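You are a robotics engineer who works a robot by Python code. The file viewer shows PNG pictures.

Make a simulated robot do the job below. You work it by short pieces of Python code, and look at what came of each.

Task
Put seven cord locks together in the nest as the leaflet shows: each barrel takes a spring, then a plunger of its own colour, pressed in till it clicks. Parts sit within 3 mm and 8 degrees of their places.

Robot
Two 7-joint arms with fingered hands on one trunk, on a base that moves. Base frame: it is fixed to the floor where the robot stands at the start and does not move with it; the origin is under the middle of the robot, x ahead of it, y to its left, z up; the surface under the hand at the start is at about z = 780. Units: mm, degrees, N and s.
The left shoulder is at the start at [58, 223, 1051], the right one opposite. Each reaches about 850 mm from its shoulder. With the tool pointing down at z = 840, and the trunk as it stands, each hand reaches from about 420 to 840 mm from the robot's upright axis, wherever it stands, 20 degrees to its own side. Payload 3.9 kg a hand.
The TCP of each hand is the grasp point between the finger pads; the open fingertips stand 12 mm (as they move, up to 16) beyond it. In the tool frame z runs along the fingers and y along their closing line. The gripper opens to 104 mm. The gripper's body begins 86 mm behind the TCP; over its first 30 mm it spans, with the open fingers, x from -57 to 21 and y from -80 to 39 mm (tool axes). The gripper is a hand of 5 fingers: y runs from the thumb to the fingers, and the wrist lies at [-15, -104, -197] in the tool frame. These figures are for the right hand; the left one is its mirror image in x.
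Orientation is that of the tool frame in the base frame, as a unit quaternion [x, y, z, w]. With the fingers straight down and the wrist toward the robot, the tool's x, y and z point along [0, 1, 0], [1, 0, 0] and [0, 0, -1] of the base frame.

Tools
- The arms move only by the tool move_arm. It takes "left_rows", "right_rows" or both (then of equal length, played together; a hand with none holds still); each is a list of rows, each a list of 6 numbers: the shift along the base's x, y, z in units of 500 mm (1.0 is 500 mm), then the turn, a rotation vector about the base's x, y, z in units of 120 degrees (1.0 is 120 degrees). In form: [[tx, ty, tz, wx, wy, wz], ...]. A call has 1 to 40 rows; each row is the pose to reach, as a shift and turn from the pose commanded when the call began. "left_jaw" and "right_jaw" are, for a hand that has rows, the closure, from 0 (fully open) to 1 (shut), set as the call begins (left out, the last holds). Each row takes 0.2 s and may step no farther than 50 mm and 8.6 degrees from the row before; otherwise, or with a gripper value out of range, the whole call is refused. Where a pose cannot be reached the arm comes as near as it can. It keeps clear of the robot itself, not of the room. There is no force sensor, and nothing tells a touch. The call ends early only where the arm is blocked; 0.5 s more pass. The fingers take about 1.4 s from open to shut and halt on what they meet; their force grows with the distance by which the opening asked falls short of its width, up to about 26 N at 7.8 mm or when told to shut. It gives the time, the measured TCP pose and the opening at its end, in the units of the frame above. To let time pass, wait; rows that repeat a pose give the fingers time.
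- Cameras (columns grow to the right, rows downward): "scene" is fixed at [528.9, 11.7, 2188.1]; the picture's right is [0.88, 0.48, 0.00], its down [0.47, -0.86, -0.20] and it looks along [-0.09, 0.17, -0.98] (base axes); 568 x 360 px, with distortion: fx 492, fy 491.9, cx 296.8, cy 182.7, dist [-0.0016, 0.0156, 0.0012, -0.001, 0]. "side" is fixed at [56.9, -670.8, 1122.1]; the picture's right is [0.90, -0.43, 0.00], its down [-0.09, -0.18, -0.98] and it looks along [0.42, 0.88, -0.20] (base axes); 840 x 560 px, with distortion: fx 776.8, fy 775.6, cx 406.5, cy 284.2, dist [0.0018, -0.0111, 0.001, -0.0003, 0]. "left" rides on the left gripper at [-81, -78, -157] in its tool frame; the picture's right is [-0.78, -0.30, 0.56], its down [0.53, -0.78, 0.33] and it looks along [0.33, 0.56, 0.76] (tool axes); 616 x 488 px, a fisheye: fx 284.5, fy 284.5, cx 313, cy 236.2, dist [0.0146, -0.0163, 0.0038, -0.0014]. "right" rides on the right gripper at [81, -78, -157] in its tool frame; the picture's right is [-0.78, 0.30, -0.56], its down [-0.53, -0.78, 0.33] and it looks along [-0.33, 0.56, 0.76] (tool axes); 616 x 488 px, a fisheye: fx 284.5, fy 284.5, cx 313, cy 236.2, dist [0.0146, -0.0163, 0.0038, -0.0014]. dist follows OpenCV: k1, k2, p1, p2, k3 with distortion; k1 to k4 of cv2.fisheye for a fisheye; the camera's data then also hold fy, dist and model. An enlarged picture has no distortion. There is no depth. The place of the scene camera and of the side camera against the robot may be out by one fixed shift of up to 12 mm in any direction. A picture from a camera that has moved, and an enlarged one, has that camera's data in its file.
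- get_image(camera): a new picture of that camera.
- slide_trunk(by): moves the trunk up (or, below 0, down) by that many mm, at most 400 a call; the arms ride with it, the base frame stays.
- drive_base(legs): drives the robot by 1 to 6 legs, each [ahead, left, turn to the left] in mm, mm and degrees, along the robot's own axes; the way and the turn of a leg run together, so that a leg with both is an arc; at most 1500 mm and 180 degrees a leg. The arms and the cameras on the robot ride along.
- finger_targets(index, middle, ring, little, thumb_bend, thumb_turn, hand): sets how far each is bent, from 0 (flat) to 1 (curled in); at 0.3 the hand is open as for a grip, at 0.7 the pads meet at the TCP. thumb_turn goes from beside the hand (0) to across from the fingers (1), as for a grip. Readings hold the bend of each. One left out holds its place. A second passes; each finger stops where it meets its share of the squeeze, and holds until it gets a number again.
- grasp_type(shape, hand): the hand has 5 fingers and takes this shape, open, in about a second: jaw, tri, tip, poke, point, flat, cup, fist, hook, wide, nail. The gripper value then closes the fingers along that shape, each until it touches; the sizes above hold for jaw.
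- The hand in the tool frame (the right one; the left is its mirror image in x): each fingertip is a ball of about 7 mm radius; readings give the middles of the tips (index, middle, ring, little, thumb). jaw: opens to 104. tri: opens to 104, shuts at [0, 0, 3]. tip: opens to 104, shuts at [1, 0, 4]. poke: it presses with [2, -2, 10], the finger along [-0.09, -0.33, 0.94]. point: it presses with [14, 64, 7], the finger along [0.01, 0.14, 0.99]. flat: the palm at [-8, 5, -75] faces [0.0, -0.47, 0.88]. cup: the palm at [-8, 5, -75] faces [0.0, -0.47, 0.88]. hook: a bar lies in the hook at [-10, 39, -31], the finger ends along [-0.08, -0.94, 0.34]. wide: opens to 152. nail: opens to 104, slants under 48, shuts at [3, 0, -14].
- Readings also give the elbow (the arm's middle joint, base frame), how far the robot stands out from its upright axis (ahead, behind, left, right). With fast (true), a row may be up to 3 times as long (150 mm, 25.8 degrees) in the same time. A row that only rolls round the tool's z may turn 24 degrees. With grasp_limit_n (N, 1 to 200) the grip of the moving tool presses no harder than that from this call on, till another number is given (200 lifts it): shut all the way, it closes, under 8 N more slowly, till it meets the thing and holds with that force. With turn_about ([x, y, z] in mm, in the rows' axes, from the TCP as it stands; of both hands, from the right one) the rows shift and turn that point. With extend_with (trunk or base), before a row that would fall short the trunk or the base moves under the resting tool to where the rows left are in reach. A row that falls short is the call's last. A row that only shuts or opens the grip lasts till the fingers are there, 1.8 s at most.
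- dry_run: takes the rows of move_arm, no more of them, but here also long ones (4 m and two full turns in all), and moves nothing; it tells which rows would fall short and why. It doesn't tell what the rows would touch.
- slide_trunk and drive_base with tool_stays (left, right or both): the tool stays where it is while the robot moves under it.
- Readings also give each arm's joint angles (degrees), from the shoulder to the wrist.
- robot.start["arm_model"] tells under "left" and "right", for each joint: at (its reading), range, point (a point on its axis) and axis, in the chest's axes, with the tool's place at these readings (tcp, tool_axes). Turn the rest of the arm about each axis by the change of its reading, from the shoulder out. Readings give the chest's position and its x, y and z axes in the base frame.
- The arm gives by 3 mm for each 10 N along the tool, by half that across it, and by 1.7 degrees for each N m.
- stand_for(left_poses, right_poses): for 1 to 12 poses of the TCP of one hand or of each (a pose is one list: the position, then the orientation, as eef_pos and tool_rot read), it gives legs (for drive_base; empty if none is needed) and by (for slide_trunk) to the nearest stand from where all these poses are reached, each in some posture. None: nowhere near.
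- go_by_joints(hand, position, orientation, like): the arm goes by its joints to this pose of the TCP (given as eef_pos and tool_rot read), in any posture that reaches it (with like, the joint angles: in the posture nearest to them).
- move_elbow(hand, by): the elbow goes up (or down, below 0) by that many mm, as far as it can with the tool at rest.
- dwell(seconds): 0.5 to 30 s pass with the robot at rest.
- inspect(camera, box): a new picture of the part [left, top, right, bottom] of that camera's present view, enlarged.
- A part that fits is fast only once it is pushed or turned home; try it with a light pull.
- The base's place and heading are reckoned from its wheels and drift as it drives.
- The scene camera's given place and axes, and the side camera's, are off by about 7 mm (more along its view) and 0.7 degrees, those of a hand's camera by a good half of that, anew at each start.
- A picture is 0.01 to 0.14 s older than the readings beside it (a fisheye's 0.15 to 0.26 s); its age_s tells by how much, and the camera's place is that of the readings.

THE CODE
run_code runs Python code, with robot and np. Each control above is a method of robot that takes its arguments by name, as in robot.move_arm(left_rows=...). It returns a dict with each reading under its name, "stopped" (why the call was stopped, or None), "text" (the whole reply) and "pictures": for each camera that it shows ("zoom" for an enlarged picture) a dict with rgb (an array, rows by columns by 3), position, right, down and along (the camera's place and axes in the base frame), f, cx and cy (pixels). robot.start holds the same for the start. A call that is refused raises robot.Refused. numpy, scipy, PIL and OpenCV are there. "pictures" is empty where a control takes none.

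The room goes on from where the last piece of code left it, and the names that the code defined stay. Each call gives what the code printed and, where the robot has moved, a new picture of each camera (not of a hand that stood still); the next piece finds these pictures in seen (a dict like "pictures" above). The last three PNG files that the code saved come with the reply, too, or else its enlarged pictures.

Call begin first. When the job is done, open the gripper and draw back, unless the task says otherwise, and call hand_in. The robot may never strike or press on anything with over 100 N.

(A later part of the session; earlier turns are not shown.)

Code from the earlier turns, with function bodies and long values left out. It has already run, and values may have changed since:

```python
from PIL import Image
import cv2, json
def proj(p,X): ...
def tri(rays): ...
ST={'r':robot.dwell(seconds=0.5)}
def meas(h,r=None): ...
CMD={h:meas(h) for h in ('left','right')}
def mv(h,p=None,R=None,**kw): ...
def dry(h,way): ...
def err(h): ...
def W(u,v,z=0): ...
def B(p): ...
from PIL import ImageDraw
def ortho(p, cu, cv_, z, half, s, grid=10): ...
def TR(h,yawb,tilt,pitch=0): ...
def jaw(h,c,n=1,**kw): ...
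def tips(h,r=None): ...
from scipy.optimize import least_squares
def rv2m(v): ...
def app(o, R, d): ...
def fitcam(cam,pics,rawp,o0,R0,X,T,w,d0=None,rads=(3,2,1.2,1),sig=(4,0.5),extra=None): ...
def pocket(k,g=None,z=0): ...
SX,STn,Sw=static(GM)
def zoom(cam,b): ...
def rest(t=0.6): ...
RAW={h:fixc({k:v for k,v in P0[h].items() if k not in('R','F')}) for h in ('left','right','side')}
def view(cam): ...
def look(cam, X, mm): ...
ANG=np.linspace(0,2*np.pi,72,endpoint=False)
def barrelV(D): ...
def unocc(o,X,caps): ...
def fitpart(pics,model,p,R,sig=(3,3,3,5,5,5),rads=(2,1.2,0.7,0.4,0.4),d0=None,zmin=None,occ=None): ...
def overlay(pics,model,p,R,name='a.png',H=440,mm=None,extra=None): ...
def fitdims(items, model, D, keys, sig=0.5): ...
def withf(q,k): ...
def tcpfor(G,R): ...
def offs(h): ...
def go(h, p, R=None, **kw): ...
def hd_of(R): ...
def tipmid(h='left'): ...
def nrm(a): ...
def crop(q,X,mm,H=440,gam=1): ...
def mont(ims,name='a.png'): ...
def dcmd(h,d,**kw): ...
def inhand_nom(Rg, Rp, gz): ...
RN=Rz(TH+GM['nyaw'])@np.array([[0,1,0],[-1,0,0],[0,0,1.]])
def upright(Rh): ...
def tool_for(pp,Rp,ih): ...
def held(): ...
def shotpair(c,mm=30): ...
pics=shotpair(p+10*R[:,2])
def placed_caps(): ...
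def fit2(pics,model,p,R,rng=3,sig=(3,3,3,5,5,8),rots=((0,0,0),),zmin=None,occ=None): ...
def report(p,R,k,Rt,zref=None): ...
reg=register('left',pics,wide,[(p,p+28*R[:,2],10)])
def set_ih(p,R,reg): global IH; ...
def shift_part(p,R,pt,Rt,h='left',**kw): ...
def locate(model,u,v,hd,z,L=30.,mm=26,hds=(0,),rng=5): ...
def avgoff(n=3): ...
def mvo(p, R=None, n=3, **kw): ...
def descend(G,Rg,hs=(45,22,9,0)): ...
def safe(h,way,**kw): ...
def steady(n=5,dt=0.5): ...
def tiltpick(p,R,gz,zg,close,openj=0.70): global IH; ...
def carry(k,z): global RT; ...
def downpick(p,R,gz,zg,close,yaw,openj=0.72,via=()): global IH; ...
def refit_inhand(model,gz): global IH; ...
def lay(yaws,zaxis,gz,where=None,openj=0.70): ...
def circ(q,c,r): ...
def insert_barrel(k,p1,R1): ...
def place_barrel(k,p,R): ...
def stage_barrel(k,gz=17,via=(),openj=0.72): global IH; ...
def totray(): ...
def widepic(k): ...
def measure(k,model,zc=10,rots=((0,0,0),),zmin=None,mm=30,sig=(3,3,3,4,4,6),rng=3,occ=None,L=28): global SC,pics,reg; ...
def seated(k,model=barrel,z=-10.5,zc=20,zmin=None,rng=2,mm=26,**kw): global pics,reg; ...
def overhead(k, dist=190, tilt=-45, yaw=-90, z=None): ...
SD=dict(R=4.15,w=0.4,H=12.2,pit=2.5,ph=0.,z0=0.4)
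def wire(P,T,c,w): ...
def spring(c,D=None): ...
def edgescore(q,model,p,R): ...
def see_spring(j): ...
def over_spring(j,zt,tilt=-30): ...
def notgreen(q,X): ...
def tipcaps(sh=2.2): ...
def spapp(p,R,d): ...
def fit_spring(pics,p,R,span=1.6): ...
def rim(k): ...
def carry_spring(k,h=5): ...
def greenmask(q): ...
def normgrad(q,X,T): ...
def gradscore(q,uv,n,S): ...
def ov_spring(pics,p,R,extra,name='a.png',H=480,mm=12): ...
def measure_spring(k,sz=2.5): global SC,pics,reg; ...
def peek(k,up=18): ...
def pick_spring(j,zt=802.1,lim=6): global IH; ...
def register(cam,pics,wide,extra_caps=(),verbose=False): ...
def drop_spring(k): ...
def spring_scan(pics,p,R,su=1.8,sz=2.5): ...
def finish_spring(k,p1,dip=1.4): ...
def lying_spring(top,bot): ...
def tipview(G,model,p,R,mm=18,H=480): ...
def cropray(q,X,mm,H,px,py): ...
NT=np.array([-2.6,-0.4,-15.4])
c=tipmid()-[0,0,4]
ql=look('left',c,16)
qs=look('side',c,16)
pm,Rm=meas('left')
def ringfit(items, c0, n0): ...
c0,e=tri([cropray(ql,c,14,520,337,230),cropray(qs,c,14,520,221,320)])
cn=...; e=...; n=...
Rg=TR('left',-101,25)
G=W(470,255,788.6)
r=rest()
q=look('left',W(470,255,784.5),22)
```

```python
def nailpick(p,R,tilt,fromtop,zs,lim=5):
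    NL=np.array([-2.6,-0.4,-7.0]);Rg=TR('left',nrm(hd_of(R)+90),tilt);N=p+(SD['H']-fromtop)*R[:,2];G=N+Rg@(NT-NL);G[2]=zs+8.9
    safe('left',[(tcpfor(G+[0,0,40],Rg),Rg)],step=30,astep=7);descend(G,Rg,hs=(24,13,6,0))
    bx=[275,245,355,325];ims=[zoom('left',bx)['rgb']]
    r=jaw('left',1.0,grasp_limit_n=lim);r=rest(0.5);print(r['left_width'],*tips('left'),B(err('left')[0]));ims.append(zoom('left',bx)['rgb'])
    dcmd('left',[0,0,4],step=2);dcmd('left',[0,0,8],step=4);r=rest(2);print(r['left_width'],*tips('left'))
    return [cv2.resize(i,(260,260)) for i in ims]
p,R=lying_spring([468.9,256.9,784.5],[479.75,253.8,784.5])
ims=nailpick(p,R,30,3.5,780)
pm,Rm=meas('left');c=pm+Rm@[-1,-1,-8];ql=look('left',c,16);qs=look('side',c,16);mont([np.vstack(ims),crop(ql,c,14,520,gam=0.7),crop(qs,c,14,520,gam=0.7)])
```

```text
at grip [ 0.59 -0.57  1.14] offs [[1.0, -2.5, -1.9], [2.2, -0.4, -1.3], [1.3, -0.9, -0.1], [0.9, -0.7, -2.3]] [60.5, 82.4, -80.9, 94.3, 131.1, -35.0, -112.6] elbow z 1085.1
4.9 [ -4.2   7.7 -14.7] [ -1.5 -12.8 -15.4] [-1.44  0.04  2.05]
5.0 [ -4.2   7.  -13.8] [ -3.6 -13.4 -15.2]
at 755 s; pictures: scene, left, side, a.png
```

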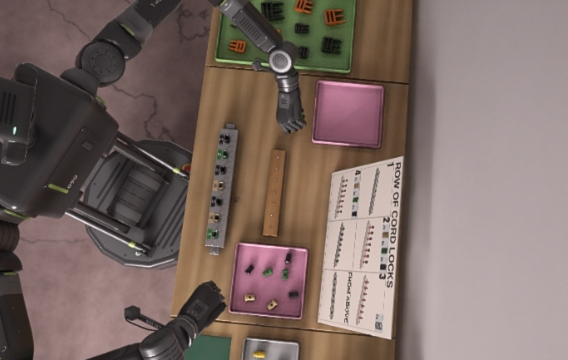

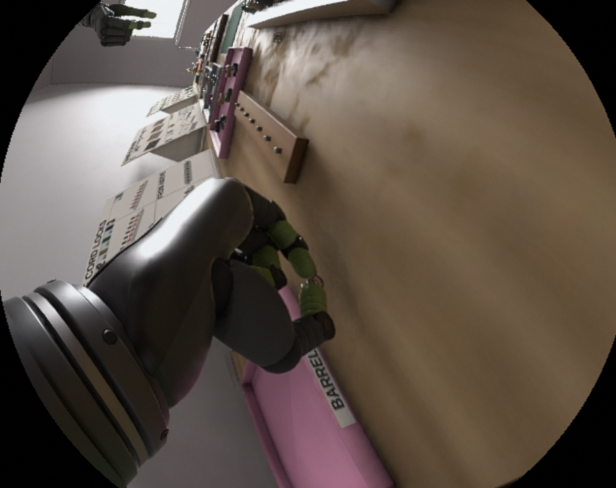

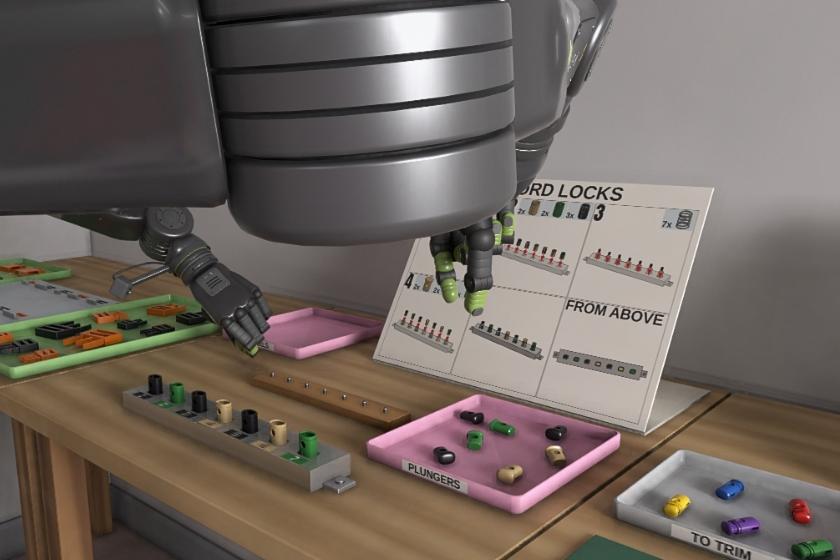

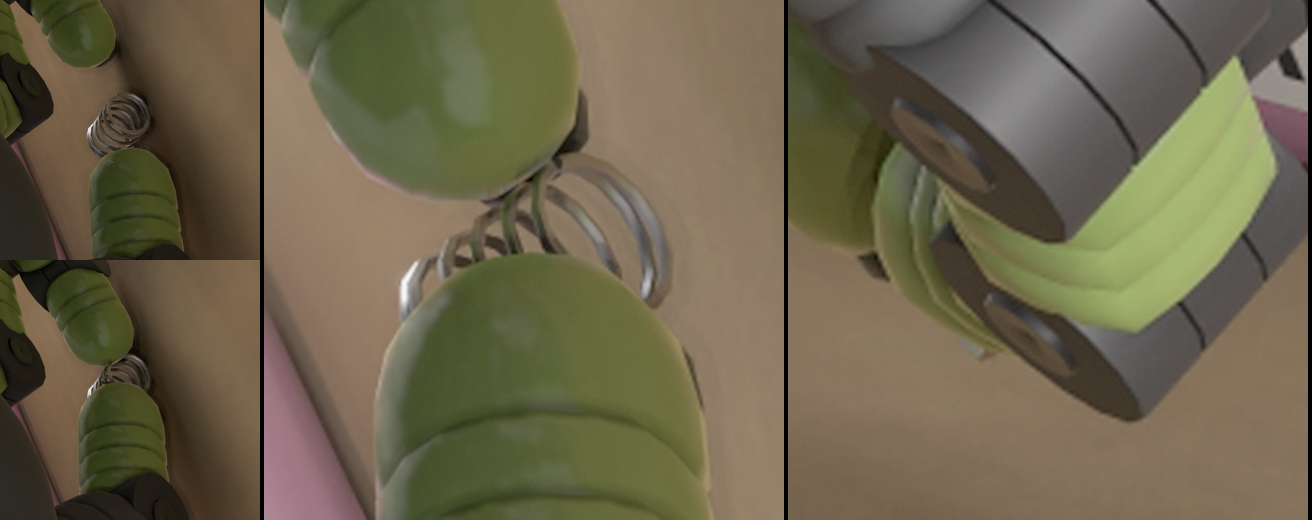

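```python
n=np.array([-0.97,-0.1,-0.22]);n/=np.linalg.norm(n);Rt=TR('left',-90,-70)
def frame_from_axis(n,Rtool):
    x=Rtool.T@RN[:,0];x=x-n*(x@n);x/=np.linalg.norm(x);return np.c_[x,np.cross(n,x),n]
IH=(np.array([6,-1,-4.5]),frame_from_axis(n,Rt));P=pocket(3,z=19.7+18)-Rt@IH[0]
safe('left',[(CMD['left'][0]+[0,0,45],None),(W(370,180,875),TR('left',-92,-20)),(P+[0,0,22],Rt)],step=25,astep=5);r=rest();print(r['left_joint angles'],B(r['left_elbow']),r['left_width'])
mv('left',P+W(0.8,-1.1,-1),step=8);r=rest();print(B(err('left')[0]),err('left')[1])
def nailviews(k,dz=4):
    global ql,qs,c,reg,pm,Rm
    p,R=held();c=p+dz*R[:,2];ql=look('left',c,18);qs=look('side',c,18);wide=widepic(k);reg=register('left',[ql],wide);pm,Rm=meas('left');pm=pm+reg[0][:3];print('reg',B(reg[0][:3]),reg[1:])
    out=[]
    for q in (ql,qs):
        I=Image.fromarray(crop(q,c,14,560,gam=0.7));d=ImageDraw.Draw(I);kk=q['f']/np.linalg.norm(c-q['position']);u,v=proj(q,c)[0]
        for a,b in (proj(q,rim(k))-[u,v])*560/(28*kk)+280: d.ellipse([a-.7,b-.7,a+.7,b+.7],fill='cyan')
        out.append(np.array(I))
    mont(out)
nailviews(3)
```

```text
[66.7, 56.3, -84.2, 86.9, 151.0, -81.2, -29.5] [ 277.86  418.22 1024.5 ] 5.0
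[-2.48  2.18  1.53] [-0.17 -0.06 -0.03]
reg [ 0.58 -1.44 -0.45] (20, 0.14139690259992288)
at 763 s; pictures: scene, left, side, a.png
```

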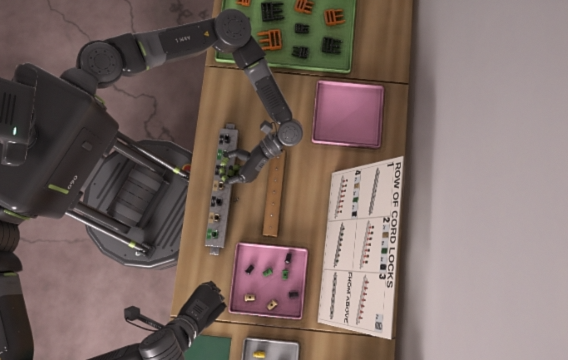

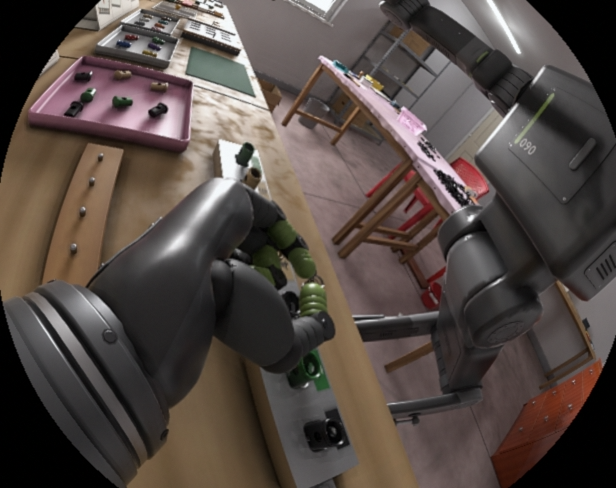

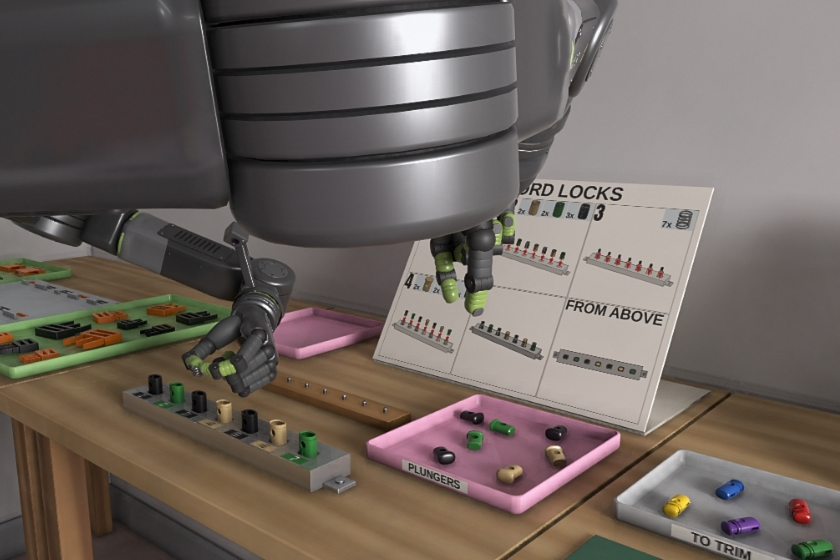

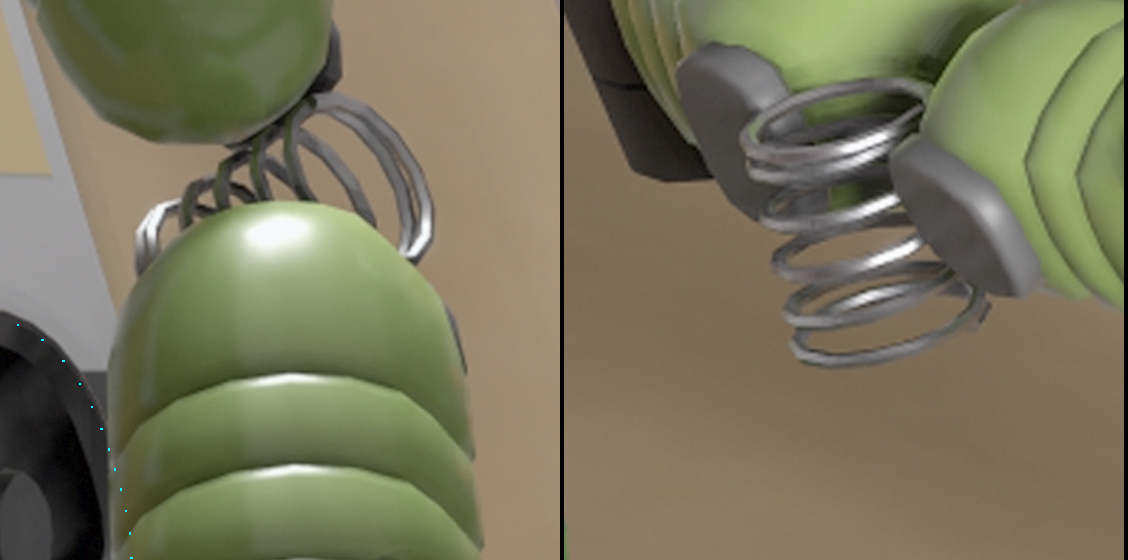

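```python
def fingercaps(r=None,h='left'):
    r=r or ST['r'];p,R=meas(h,r);a,b=tips(h,r);m=1 if h=='left' else -1
    if r[h+'_shape']=='nail':
        C=[(a,a+[1,17,-3.5],6.3),(a+[1,17,-3.5],np.array([-3.*m,44,-38]),8),(b,b+[2,-21,-6],7.3),(b+[2,-21,-6],np.array([0.,-40,-52]),10),(np.array([0.,-40,-52]),np.array([-5.*m,-35,-85]),13)]
    else:
        C=[(a,a+[0,11,-17],7.3),(a+[0,11,-17],np.array([-3.*m,48,-36]),9),(b,b+[0,-11,-21],8),(b+[0,-11,-21],np.array([-4.*m,-42,-50]),10),(np.array([-4.*m,-42,-50]),np.array([-5.*m,-40,-85]),13)]
    C+=[(np.array([10.*m,3,-30]),np.array([10.*m,34,-25]),8),(np.array([27.*m,3,-34]),np.array([27.*m,33,-30]),8),(np.array([42.*m,3,-42]),np.array([42.*m,28,-38]),8)]
    return [(p+R@A,p+R@Bb,rr) for A,Bb,rr in C]
def regwide(k,qs_):
    # register on a near full picture, so that any visible part of the nest counts
    g=view('left');ws=[look('left',pocket(max(1,k-1.3)),60),look('left',pocket(min(7,k+3.2)),70)]
    caps=[(a,b,r+1.5) for a,b,r in fingercaps()+placed_caps()];ex=lambda p,X:unocc(p['position'],X,caps);o,R=g['position'],g['R'];best=None;guess=-B(err('left')[0])+[-1,1.2,1]
    for d0 in ([0,0,0],guess,guess+[1.2,0,0],guess-[1.2,0,0],guess+[0,1,0],guess-[0,1,0]):
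        d,sc,r=fitcam('left',ws,RAW['left'],o,R,SX,STn,Sw,d0=np.r_[W(*d0),0,0,0],rads=(1.2,0.8,0.6,0.5),sig=(0.9,0.08),extra=ex)
        if best is None or sc>best[1]: best=(d,sc,r)
    o2,R2=app(o,R,best[0])
    for q in qs_: q['position']=o2;q['R']=R2
    return best[0],len(best[2]),float(np.median(abs(best[2])))
reg=regwide(3,[ql]);print(B(reg[0][:3]),reg[1:]);pm,Rm=meas('left');pm=pm+reg[0][:3]
S_=lambda L:[(x-564,y) for x,y in L]
c0,e=tri([cropray(ql,c,14,560,355,180),cropray(qs,c,14,560,838-564,120)]);print(e)
cn,n,e=ringfit([(qs,c,14,560,S_([(748,143),(770,112),(820,91),(880,84),(920,93),(775,158),(830,152),(880,140)]),0),(qs,c,14,560,S_([(795,345),(830,362),(880,355),(940,335),(978,308)]),-10.9),
   (ql,c,14,560,[(320,98),(370,112),(427,215),(415,258),(290,135),(297,178)],0),(ql,c,14,560,[(140,245),(150,215),(175,205)],-10.9)],c0,np.array([0,0,1.]))
bot=cn-11.3*n;print('axis',B(n),'bottom-rim',B(bot-pocket(3,z=19.7)),e,'in tool',Rm.T@(bot-pm),Rm.T@n)
def frame(n):
    x=RN[:,0]-n*(RN[:,0]@n);x/=np.linalg.norm(x);return np.c_[x,np.cross(n,x),n]
best=None
for q in (ql,qs): q['caps']=tipcaps()
for ph in range(0,360,30):
    m=lambda cc:spring(cc,dict(SD,ph=ph));o=fitpart([ql,qs],m,bot,frame(n),sig=(.4,.4,.4,3,3,10),rads=(.3,.25,.25),occ=notgreen)
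    if best is None or o[2]>best[0][2]: best=(o,ph)
(p1,R1,sc,_),PHS=best;print(sc,PHS,B(R1[:,2]),B(p1-pocket(3,z=19.7)));mS=lambda cc:spring(cc,dict(SD,ph=PHS));overlay([ql,qs],mS,p1,R1,'a.png',H=616)
```

```text
[ 0.37 -1.6  -0.95] (71, 0.3085194968851553)
[0.39, 0.39]
axis [-0.14  0.05  0.99] bottom-rim [-0.39  0.11 19.48] 0.5560087326829384 in tool [ 4.53 -1.64 -6.02] [-0.98 -0.05 -0.2 ]
0.5129807296913997 0 [-0.16  0.04  0.99] [-0.25  0.39 19.52]
at 763 s; pictures: a.png
```

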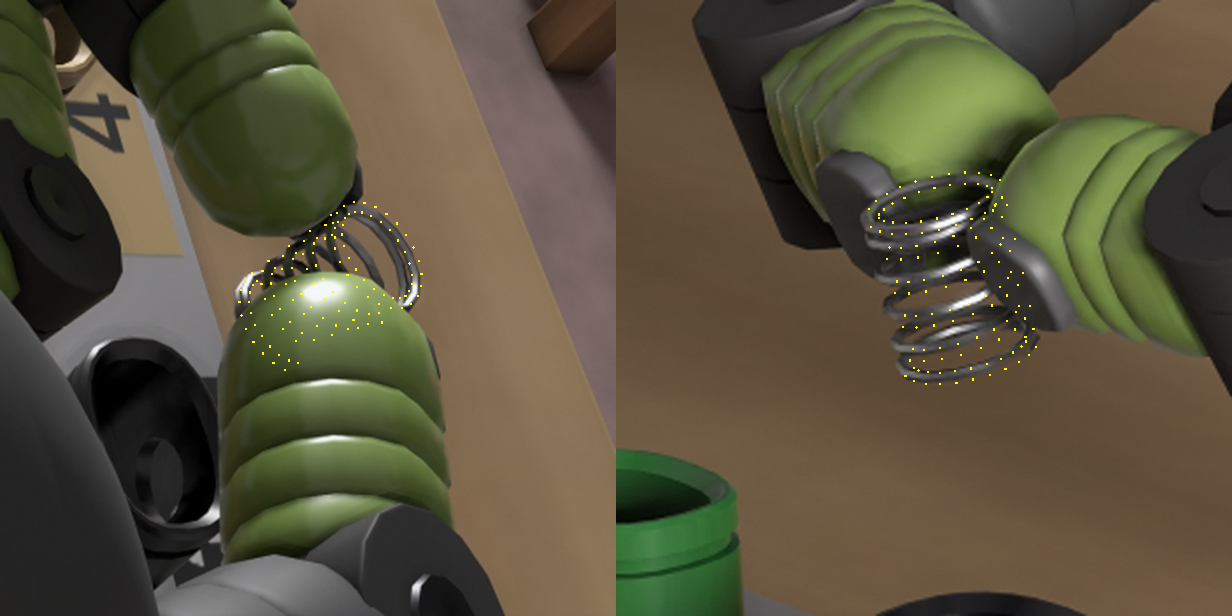

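```python
set_ih(p1,R1,reg);cF=pm+Rm@[22,15,-28];qa=look('side',cF,42);qb=look('right',cF,42);mont([crop(qa,cF,40,600,gam=0.6),crop(qb,cF,40,600,gam=0.6)])
```

```text
at 763 s; pictures: a.png
```

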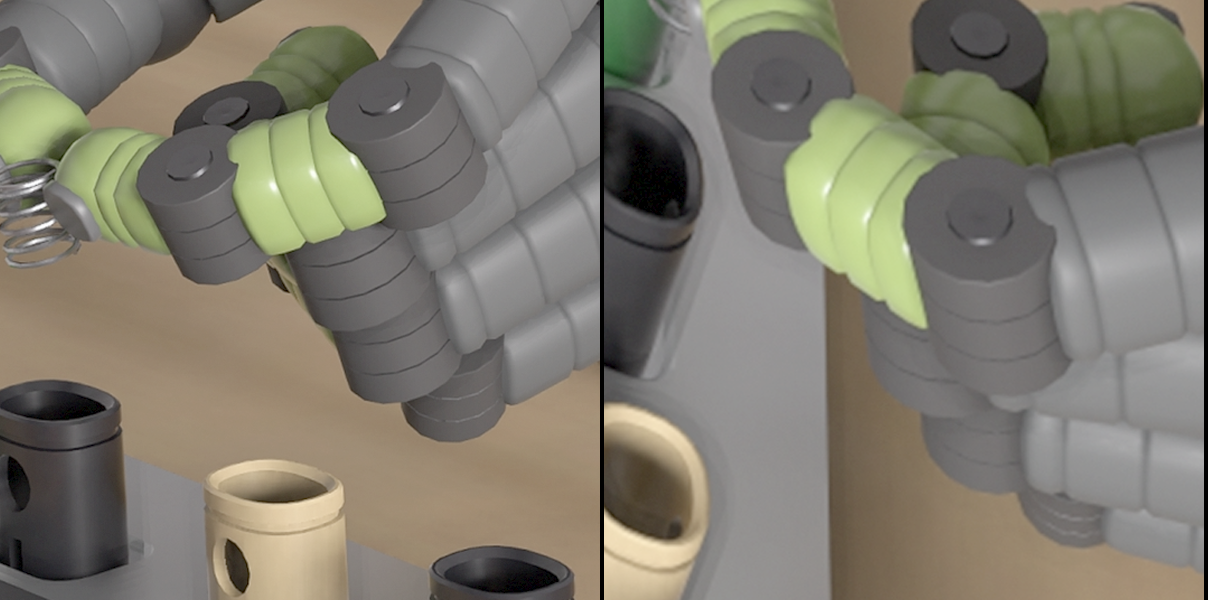

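```python
J={}
for nm,a,b,rad in [('idxPIPtop',(385,97),(980-604,218),7.3),('idxDIPtop',(190,165),(782-604,85),6.5),('idxDIPbot',(219,254),(808-604,197),6.5),('midPIPbot',(368,298),(935-604,362),7.8),('ringPIPbot',(402,371),(988-604,440),7.3),('litPIPbot',(457,412),(1078-604,500),6.3)]:
    X,e=tri([cropray(qa,cF,40,600,*a),cropray(qb,cF,40,600,*b)]);J[nm]=(Rm.T@(X-pm),rad);print(nm,J[nm][0],e,B(X-pocket(3)))
J['thumbIPbot']=(np.array([7.5,-34,-22.]),7.7);J['palm']=(np.array([58,10,-75.]),10)
for yaw in (-90,-85,-80):
  for t in (-70,-74,-78):
    Rt=TR('left',yaw,t);P=pocket(3,z=19.7-1.5)-Rt@IH[0];out=[]
    for nm in ('midPIPbot','ringPIPbot','litPIPbot','thumbIPbot','idxDIPbot'):
        cc,rad=J[nm];Q=(cc+rad*np.c_[0*ANG,np.cos(ANG),np.sin(ANG)])@Rt.T+P;L=(Q-pocket(3))@RN
        du=L[:,1]-26.1;dn=np.where(du<0,L[:,2],np.hypot(du,np.maximum(L[:,2],0)));dn=np.minimum(dn,L[:,2]+22)
        db=[]
        for kk in (-1,1):
            x=abs(L[:,0]-kk*46.15);rr=((x/9.6)**2.5+(abs(L[:,1])/7)**2.5)**0.4;hd=np.maximum(0,(rr-1)/rr*np.hypot(x,L[:,1]));db.append(np.hypot(hd,np.maximum(L[:,2]-19.7,0)).min())
        out.append('%s %.1f'%(nm[:5],min(dn.min(),*db)))
    print(yaw,t,'lean',B(Rt@IH[1][:,2]),*out)
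```

```text
idxPIPtop [ -9.77  39.15 -36.17] [0.21, 0.21] [ 23.04 -40.62  63.04]
idxDIPtop [ -7.9   21.67 -17.06] [0.3, 0.3] [  5.73 -23.16  54.7 ]
idxDIPbot [  7.93  17.59 -18.56] [0.08, 0.08] [ 12.55 -19.13  40.32]
midPIPbot [ 21.03  25.34 -31.21] [0.38, 0.38] [ 28.92 -26.91  32.36]
ringPIPbot [ 38.67  16.7  -36.76] [0.2, 0.2] [ 40.16 -18.33  17.66]
litPIPbot [ 55.13   7.13 -47.36] [0.18, 0.18] [55.76 -8.8   5.78]
-90 -70 lean [-0.16  0.04  0.99] midPI 8.6 ringP 7.6 litPI 4.6 thumb 5.2 idxDI 13.8
-90 -74 lean [-0.09  0.04  1.  ] midPI 7.1 ringP 5.8 litPI 1.2 thumb 5.2 idxDI 13.8
-90 -78 lean [-0.02  0.04  1.  ] midPI 5.7 ringP 3.9 litPI -2.0 thumb 5.2 idxDI 13.8
-85 -70 lean [-0.16  0.02  0.99] midPI 8.6 ringP 9.0 litPI 4.6 thumb 2.0 idxDI 15.7
-85 -74 lean [-0.09  0.03  1.  ] midPI 7.1 ringP 7.3 litPI 1.2 thumb 2.0 idxDI 15.7
-85 -78 lean [-0.02  0.03  1.  ] midPI 5.7 ringP 5.3 litPI -2.0 thumb 2.0 idxDI 15.6
-80 -70 lean [-0.16  0.01  0.99] midPI 8.6 ringP 10.1 litPI 4.6 thumb 0.0 idxDI 17.0
-80 -74 lean [-0.1   0.02  1.  ] midPI 7.1 ringP 8.4 litPI 1.2 thumb 0.0 idxDI 16.6
-80 -78 lean [-0.03  0.03  1.  ] midPI 5.7 ringP 6.5 litPI -2.0 thumb 0.0 idxDI 16.1
at 763 s; pictures: none, as the robot has not moved
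```

```python
def measure_nail(k,span=0.6):
    global pics,reg,SC
    rest(0.7);p,R=held();c=p+4*R[:,2];pics=[look('left',c,18),look('side',c,18)];reg=regwide(k,pics[:1]);p=p+reg[0][:3]
    for q in pics: q['caps']=tipcaps()
    best=None
    st=[(0,0,0)]+[tuple(s*e) for e in np.eye(3) for s in (-span,span,-2*span,2*span)]
    for d in st:
        o=fitpart(pics,mS,p+W(*d),R,sig=(.5,.5,.5,2,2,4),rads=(.35,.25,.25),occ=notgreen)
        if best is None or o[2]>best[2]: best=o
    p1,R1,SC,_=best;old=IH;set_ih(p1,R1,reg)
    print('sc %.2f reg'%SC,B(reg[0][:3]).round(1),reg[1],'inhand d',(IH[0]-old[0]).round(1),'| bottom-rim',B(p1-pocket(k,z=19.7)),'axis',B(R1[:,2]),'err',B(err('left')[0]+reg[0][:3]).round(1))
    ov_spring(pics,p1,R1,rim(k));return p1,R1
dR=TR('left',-90,-71.5)@CMD['left'][1].T
shift_part(p1,R1,pocket(3,z=19.7+7),dR@R1,step=3,astep=1);p1,R1=measure_nail(3)
shift_part(p1,R1,pocket(3,z=19.7+2)+W(0.1,0),R1,step=2);p1,R1=measure_nail(3)
```

```text
sc 0.55 reg [-0.3 -0.6  0.9] 66 inhand d [-0.  -0.4 -0.1] | bottom-rim [0.18 0.11 8.1 ] axis [-0.15  0.05  0.99] err [-2.1  0.2  1.6]
sc 0.58 reg [-0.3  0.3 -0.4] 63 inhand d [0.1 0.2 0. ] | bottom-rim [ 0.73 -0.61  1.17] axis [-0.16  0.06  0.99] err [-1.4 -0.2  0.8]
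at 767 s; pictures: scene, left, side, a.png
```

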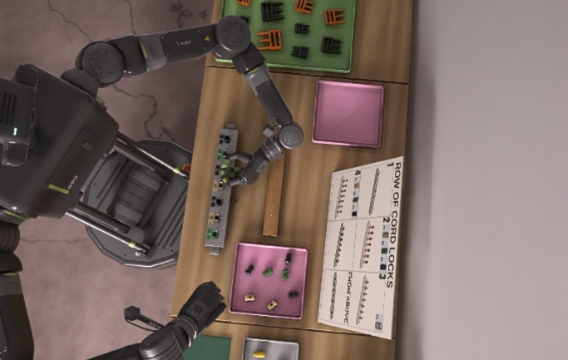

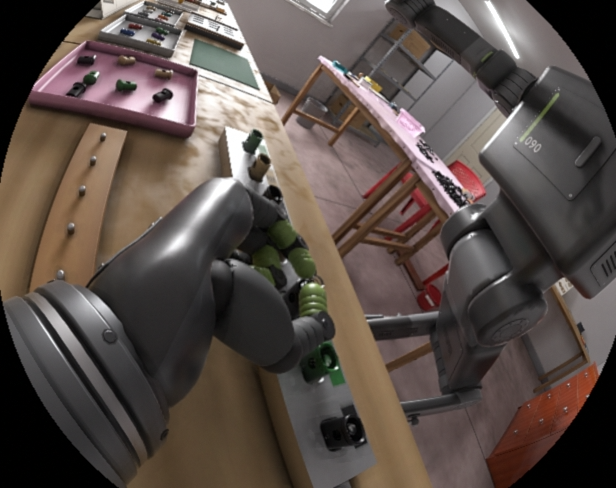

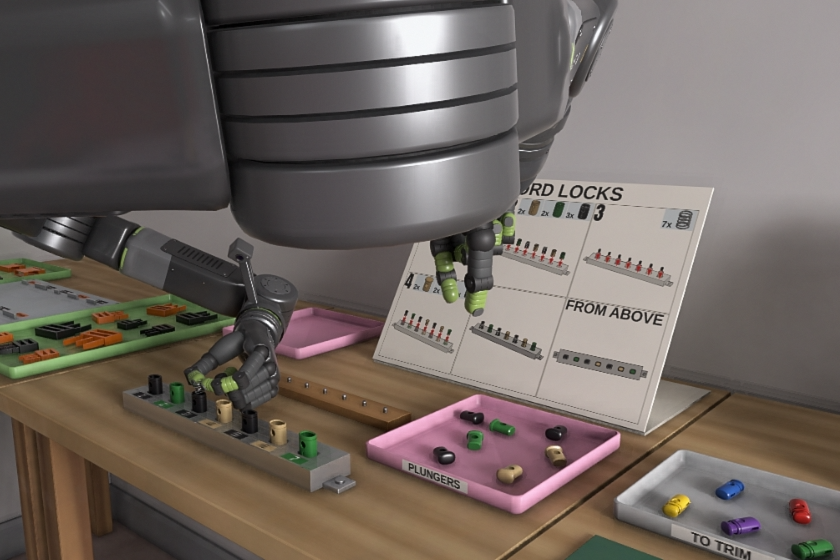

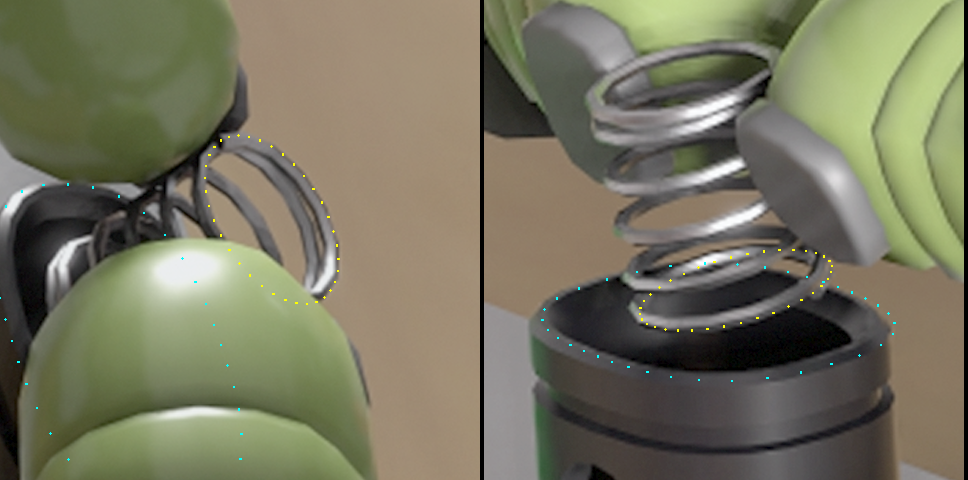

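```python
dcmd('left',W(-0.85,0.45,-0.3));dcmd('left',[0,0,-3.2],step=1.1);p1,R1=measure_nail(3)
```

```text
sc 0.49 reg [-1.1 -0.5 -0.3] 63 inhand d [ 0.3 -0.  -1.1] | bottom-rim [ 1.08 -0.08 -1.84] axis [-0.15  0.06  0.99] err [-1.4 -0.1  1.2]
at 770 s; pictures: scene, left, side, a.png
```

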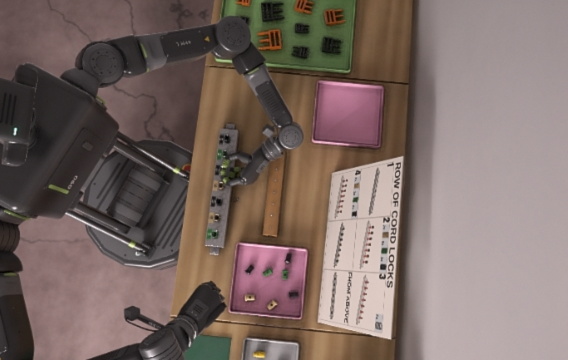

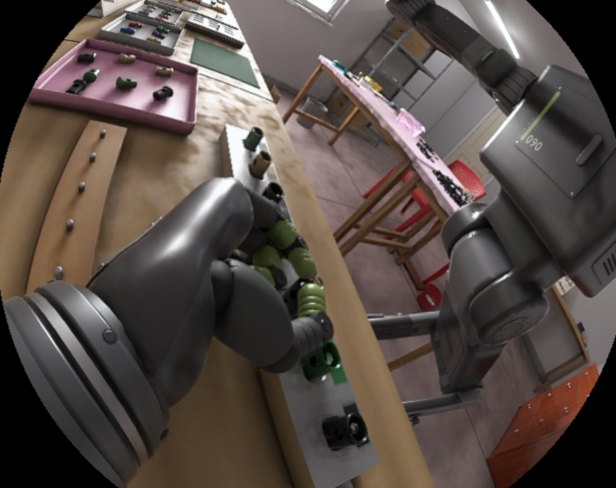

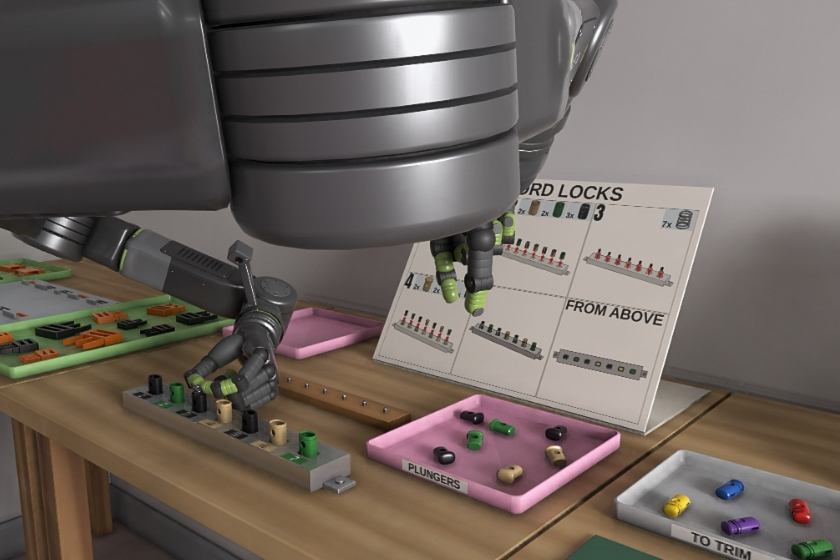

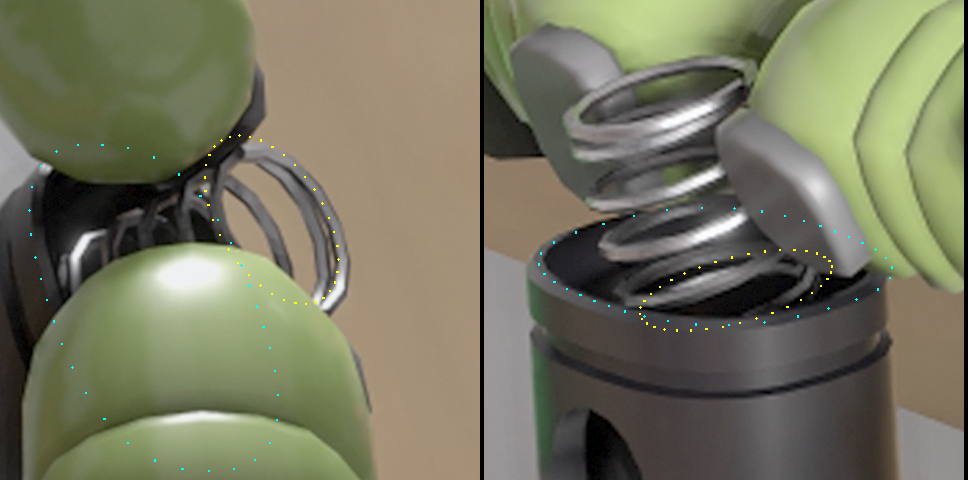

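```python
dcmd('left',W(0.9,-0.3,-0.3));rest();cc=pocket(3,z=23);qs=look('side',cc,18);ql=look('left',cc,18);qr=look('right',cc,14);mont([crop(ql,cc,12,440,gam=0.6),crop(qs,cc,12,440,gam=0.6),crop(qr,cc,13,440,gam=0.6)])
```

```text
at 771 s; pictures: scene, side, a.png
```

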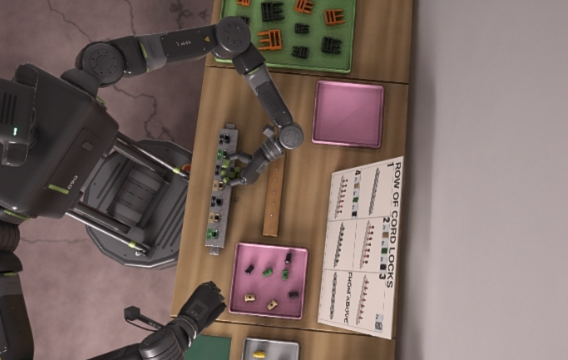

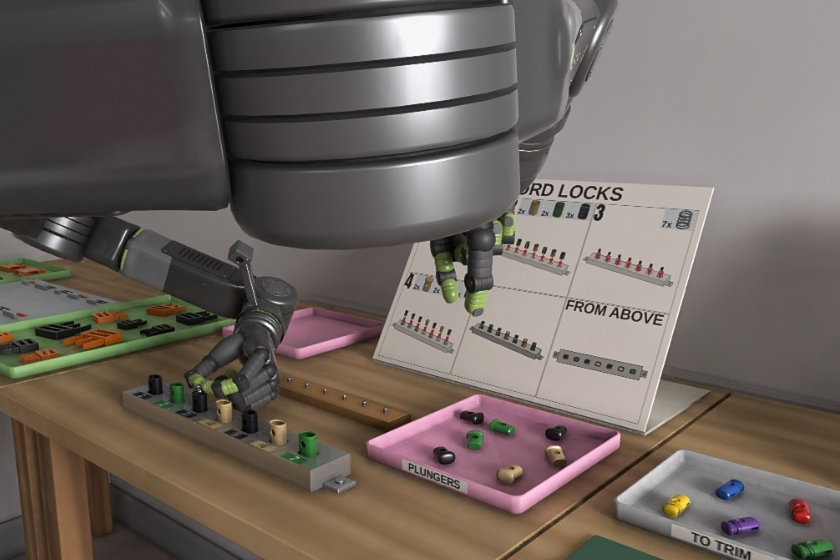

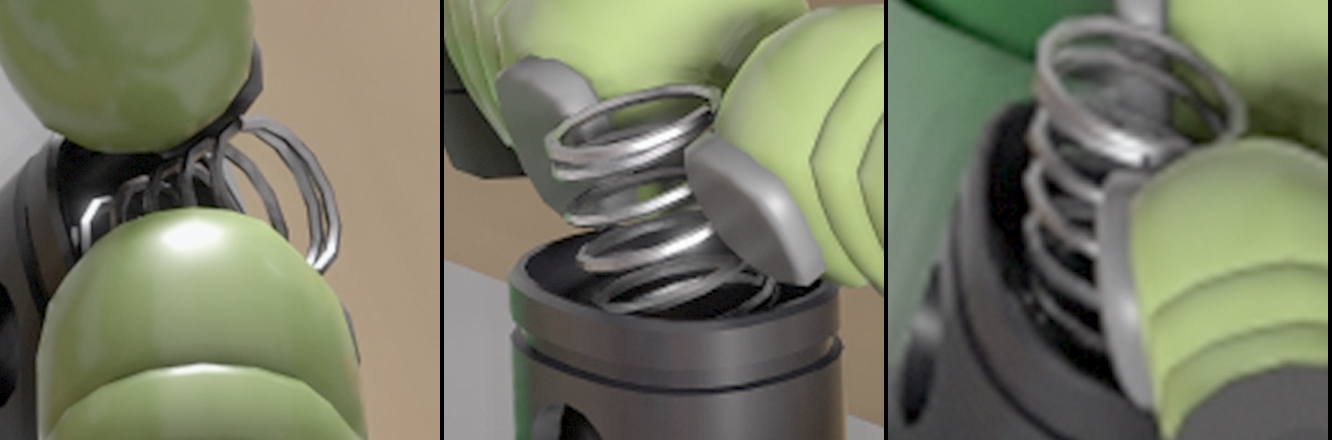

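```python
dcmd('left',W(1.1,-0.2,0));rest();qs=look('side',cc,18);ims=[crop(qs,cc,12,400,gam=0.6)]
jaw('left',0.86);rest(0.7);qs=look('side',cc,18);ims.append(crop(qs,cc,12,400,gam=0.6));mont(ims)
```

```text
at 774 s; pictures: scene, left, side, a.png
```

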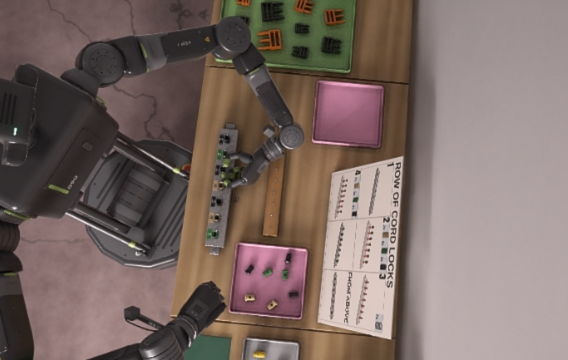

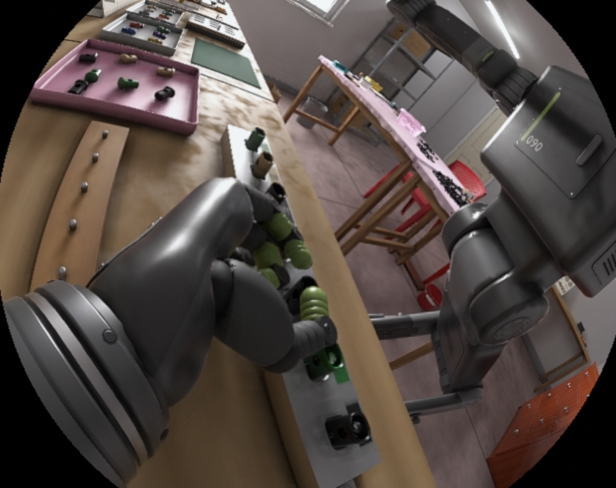

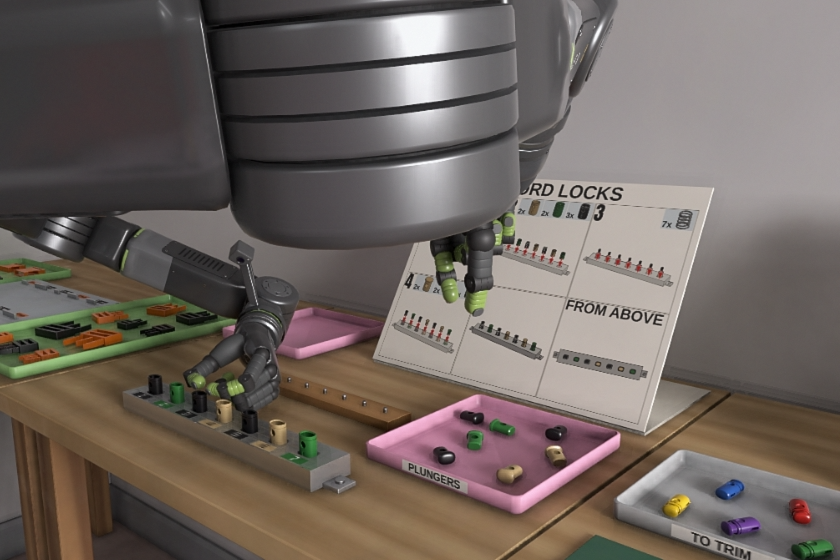

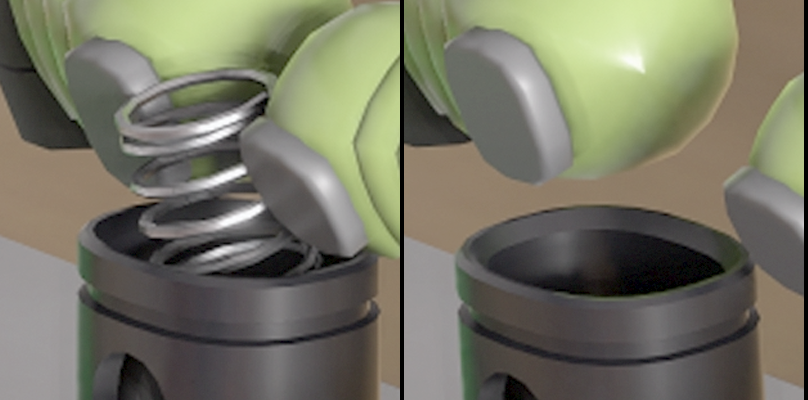

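```python
import inspect as _insp
from PIL import Image
dcmd('left',np.array([0,0,40.]))
print(B(meas('left')[0]))
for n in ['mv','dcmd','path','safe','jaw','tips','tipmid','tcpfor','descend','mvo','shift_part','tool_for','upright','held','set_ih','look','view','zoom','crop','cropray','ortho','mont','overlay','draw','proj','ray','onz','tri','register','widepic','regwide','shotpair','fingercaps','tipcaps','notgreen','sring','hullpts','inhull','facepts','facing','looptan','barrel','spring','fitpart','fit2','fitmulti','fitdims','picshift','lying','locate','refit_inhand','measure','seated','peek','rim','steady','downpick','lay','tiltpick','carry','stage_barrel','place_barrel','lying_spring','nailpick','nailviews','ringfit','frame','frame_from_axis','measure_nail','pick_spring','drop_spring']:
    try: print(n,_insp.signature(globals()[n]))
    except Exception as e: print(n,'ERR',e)
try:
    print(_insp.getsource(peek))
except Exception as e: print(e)
```

```text
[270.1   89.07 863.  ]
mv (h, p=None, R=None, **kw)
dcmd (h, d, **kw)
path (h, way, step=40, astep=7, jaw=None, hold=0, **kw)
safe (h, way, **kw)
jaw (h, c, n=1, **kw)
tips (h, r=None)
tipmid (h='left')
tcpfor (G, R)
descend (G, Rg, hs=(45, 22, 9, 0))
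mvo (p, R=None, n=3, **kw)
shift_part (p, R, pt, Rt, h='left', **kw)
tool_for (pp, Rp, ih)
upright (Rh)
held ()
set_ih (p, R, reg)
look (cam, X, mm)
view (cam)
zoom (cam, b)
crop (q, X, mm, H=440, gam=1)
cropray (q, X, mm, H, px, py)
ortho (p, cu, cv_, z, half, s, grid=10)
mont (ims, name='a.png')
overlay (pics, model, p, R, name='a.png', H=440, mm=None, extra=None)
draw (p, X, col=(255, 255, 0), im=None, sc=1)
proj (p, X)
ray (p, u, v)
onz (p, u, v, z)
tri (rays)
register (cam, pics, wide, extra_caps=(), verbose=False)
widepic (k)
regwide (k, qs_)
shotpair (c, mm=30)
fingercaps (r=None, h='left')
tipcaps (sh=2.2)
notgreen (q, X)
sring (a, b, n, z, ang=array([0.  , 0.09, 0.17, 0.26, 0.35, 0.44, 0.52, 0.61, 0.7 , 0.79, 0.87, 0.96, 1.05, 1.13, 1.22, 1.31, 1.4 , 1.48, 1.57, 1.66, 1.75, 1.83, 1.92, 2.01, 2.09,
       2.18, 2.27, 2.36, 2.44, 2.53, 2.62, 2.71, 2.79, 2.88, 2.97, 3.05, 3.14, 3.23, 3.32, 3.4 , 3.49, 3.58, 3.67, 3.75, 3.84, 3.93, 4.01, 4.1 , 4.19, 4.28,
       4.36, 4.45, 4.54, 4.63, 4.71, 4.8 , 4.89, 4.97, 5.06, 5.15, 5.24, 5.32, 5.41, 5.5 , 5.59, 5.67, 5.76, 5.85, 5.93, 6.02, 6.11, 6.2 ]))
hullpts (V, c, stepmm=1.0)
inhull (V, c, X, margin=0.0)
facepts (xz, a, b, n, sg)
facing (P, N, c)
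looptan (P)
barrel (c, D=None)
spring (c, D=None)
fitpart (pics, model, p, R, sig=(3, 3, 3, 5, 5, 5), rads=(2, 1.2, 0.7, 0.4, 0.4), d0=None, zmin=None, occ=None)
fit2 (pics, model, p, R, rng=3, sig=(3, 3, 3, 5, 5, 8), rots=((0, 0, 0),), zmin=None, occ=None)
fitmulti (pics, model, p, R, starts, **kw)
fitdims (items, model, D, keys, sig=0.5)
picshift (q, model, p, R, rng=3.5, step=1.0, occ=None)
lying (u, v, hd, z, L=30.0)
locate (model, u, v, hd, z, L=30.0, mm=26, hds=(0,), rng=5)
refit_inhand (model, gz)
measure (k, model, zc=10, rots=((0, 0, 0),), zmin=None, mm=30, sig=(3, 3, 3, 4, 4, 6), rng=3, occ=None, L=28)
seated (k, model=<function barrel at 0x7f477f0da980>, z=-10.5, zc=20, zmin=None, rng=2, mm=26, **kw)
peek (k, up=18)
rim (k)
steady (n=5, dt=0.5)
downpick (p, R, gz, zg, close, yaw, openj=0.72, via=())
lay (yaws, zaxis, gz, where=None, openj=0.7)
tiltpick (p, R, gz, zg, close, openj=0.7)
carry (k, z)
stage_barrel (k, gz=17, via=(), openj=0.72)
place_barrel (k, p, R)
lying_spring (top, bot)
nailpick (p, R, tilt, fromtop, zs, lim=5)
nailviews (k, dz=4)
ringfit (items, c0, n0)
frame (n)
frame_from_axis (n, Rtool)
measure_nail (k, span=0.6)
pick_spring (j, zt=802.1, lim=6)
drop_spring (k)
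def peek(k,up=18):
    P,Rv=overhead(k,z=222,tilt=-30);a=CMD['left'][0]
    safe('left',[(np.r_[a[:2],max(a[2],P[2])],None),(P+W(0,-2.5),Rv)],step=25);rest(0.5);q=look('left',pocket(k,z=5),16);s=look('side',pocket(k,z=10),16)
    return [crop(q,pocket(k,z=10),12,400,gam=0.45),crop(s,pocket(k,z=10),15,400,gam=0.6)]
at 775 s; pictures: scene, left, side
```

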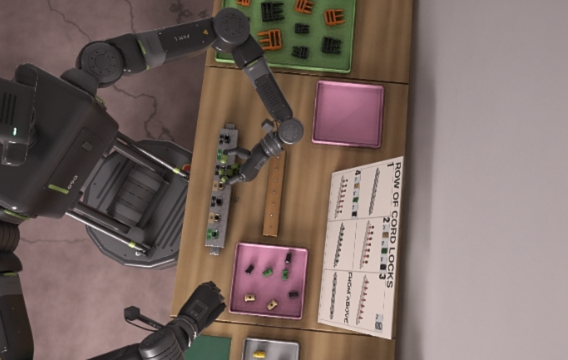

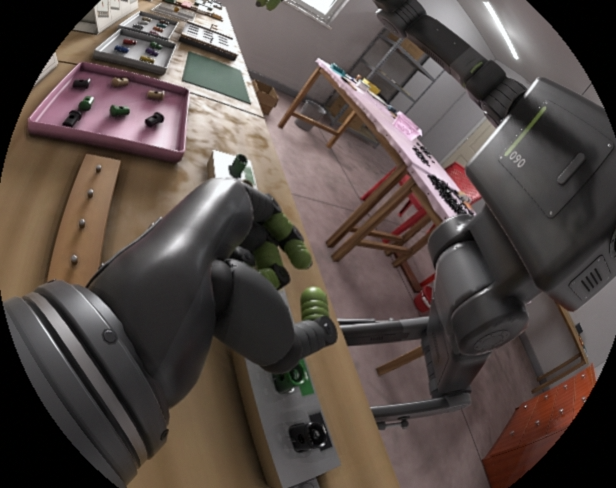

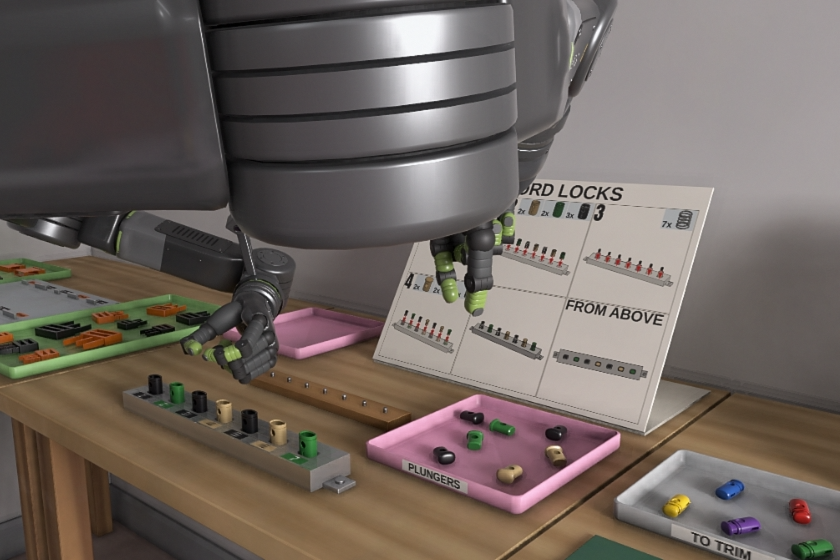

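```python
dcmd('left',[0,0,20])
mont(peek(3))
```

```text
at 778 s; pictures: scene, left, side, a.png
```

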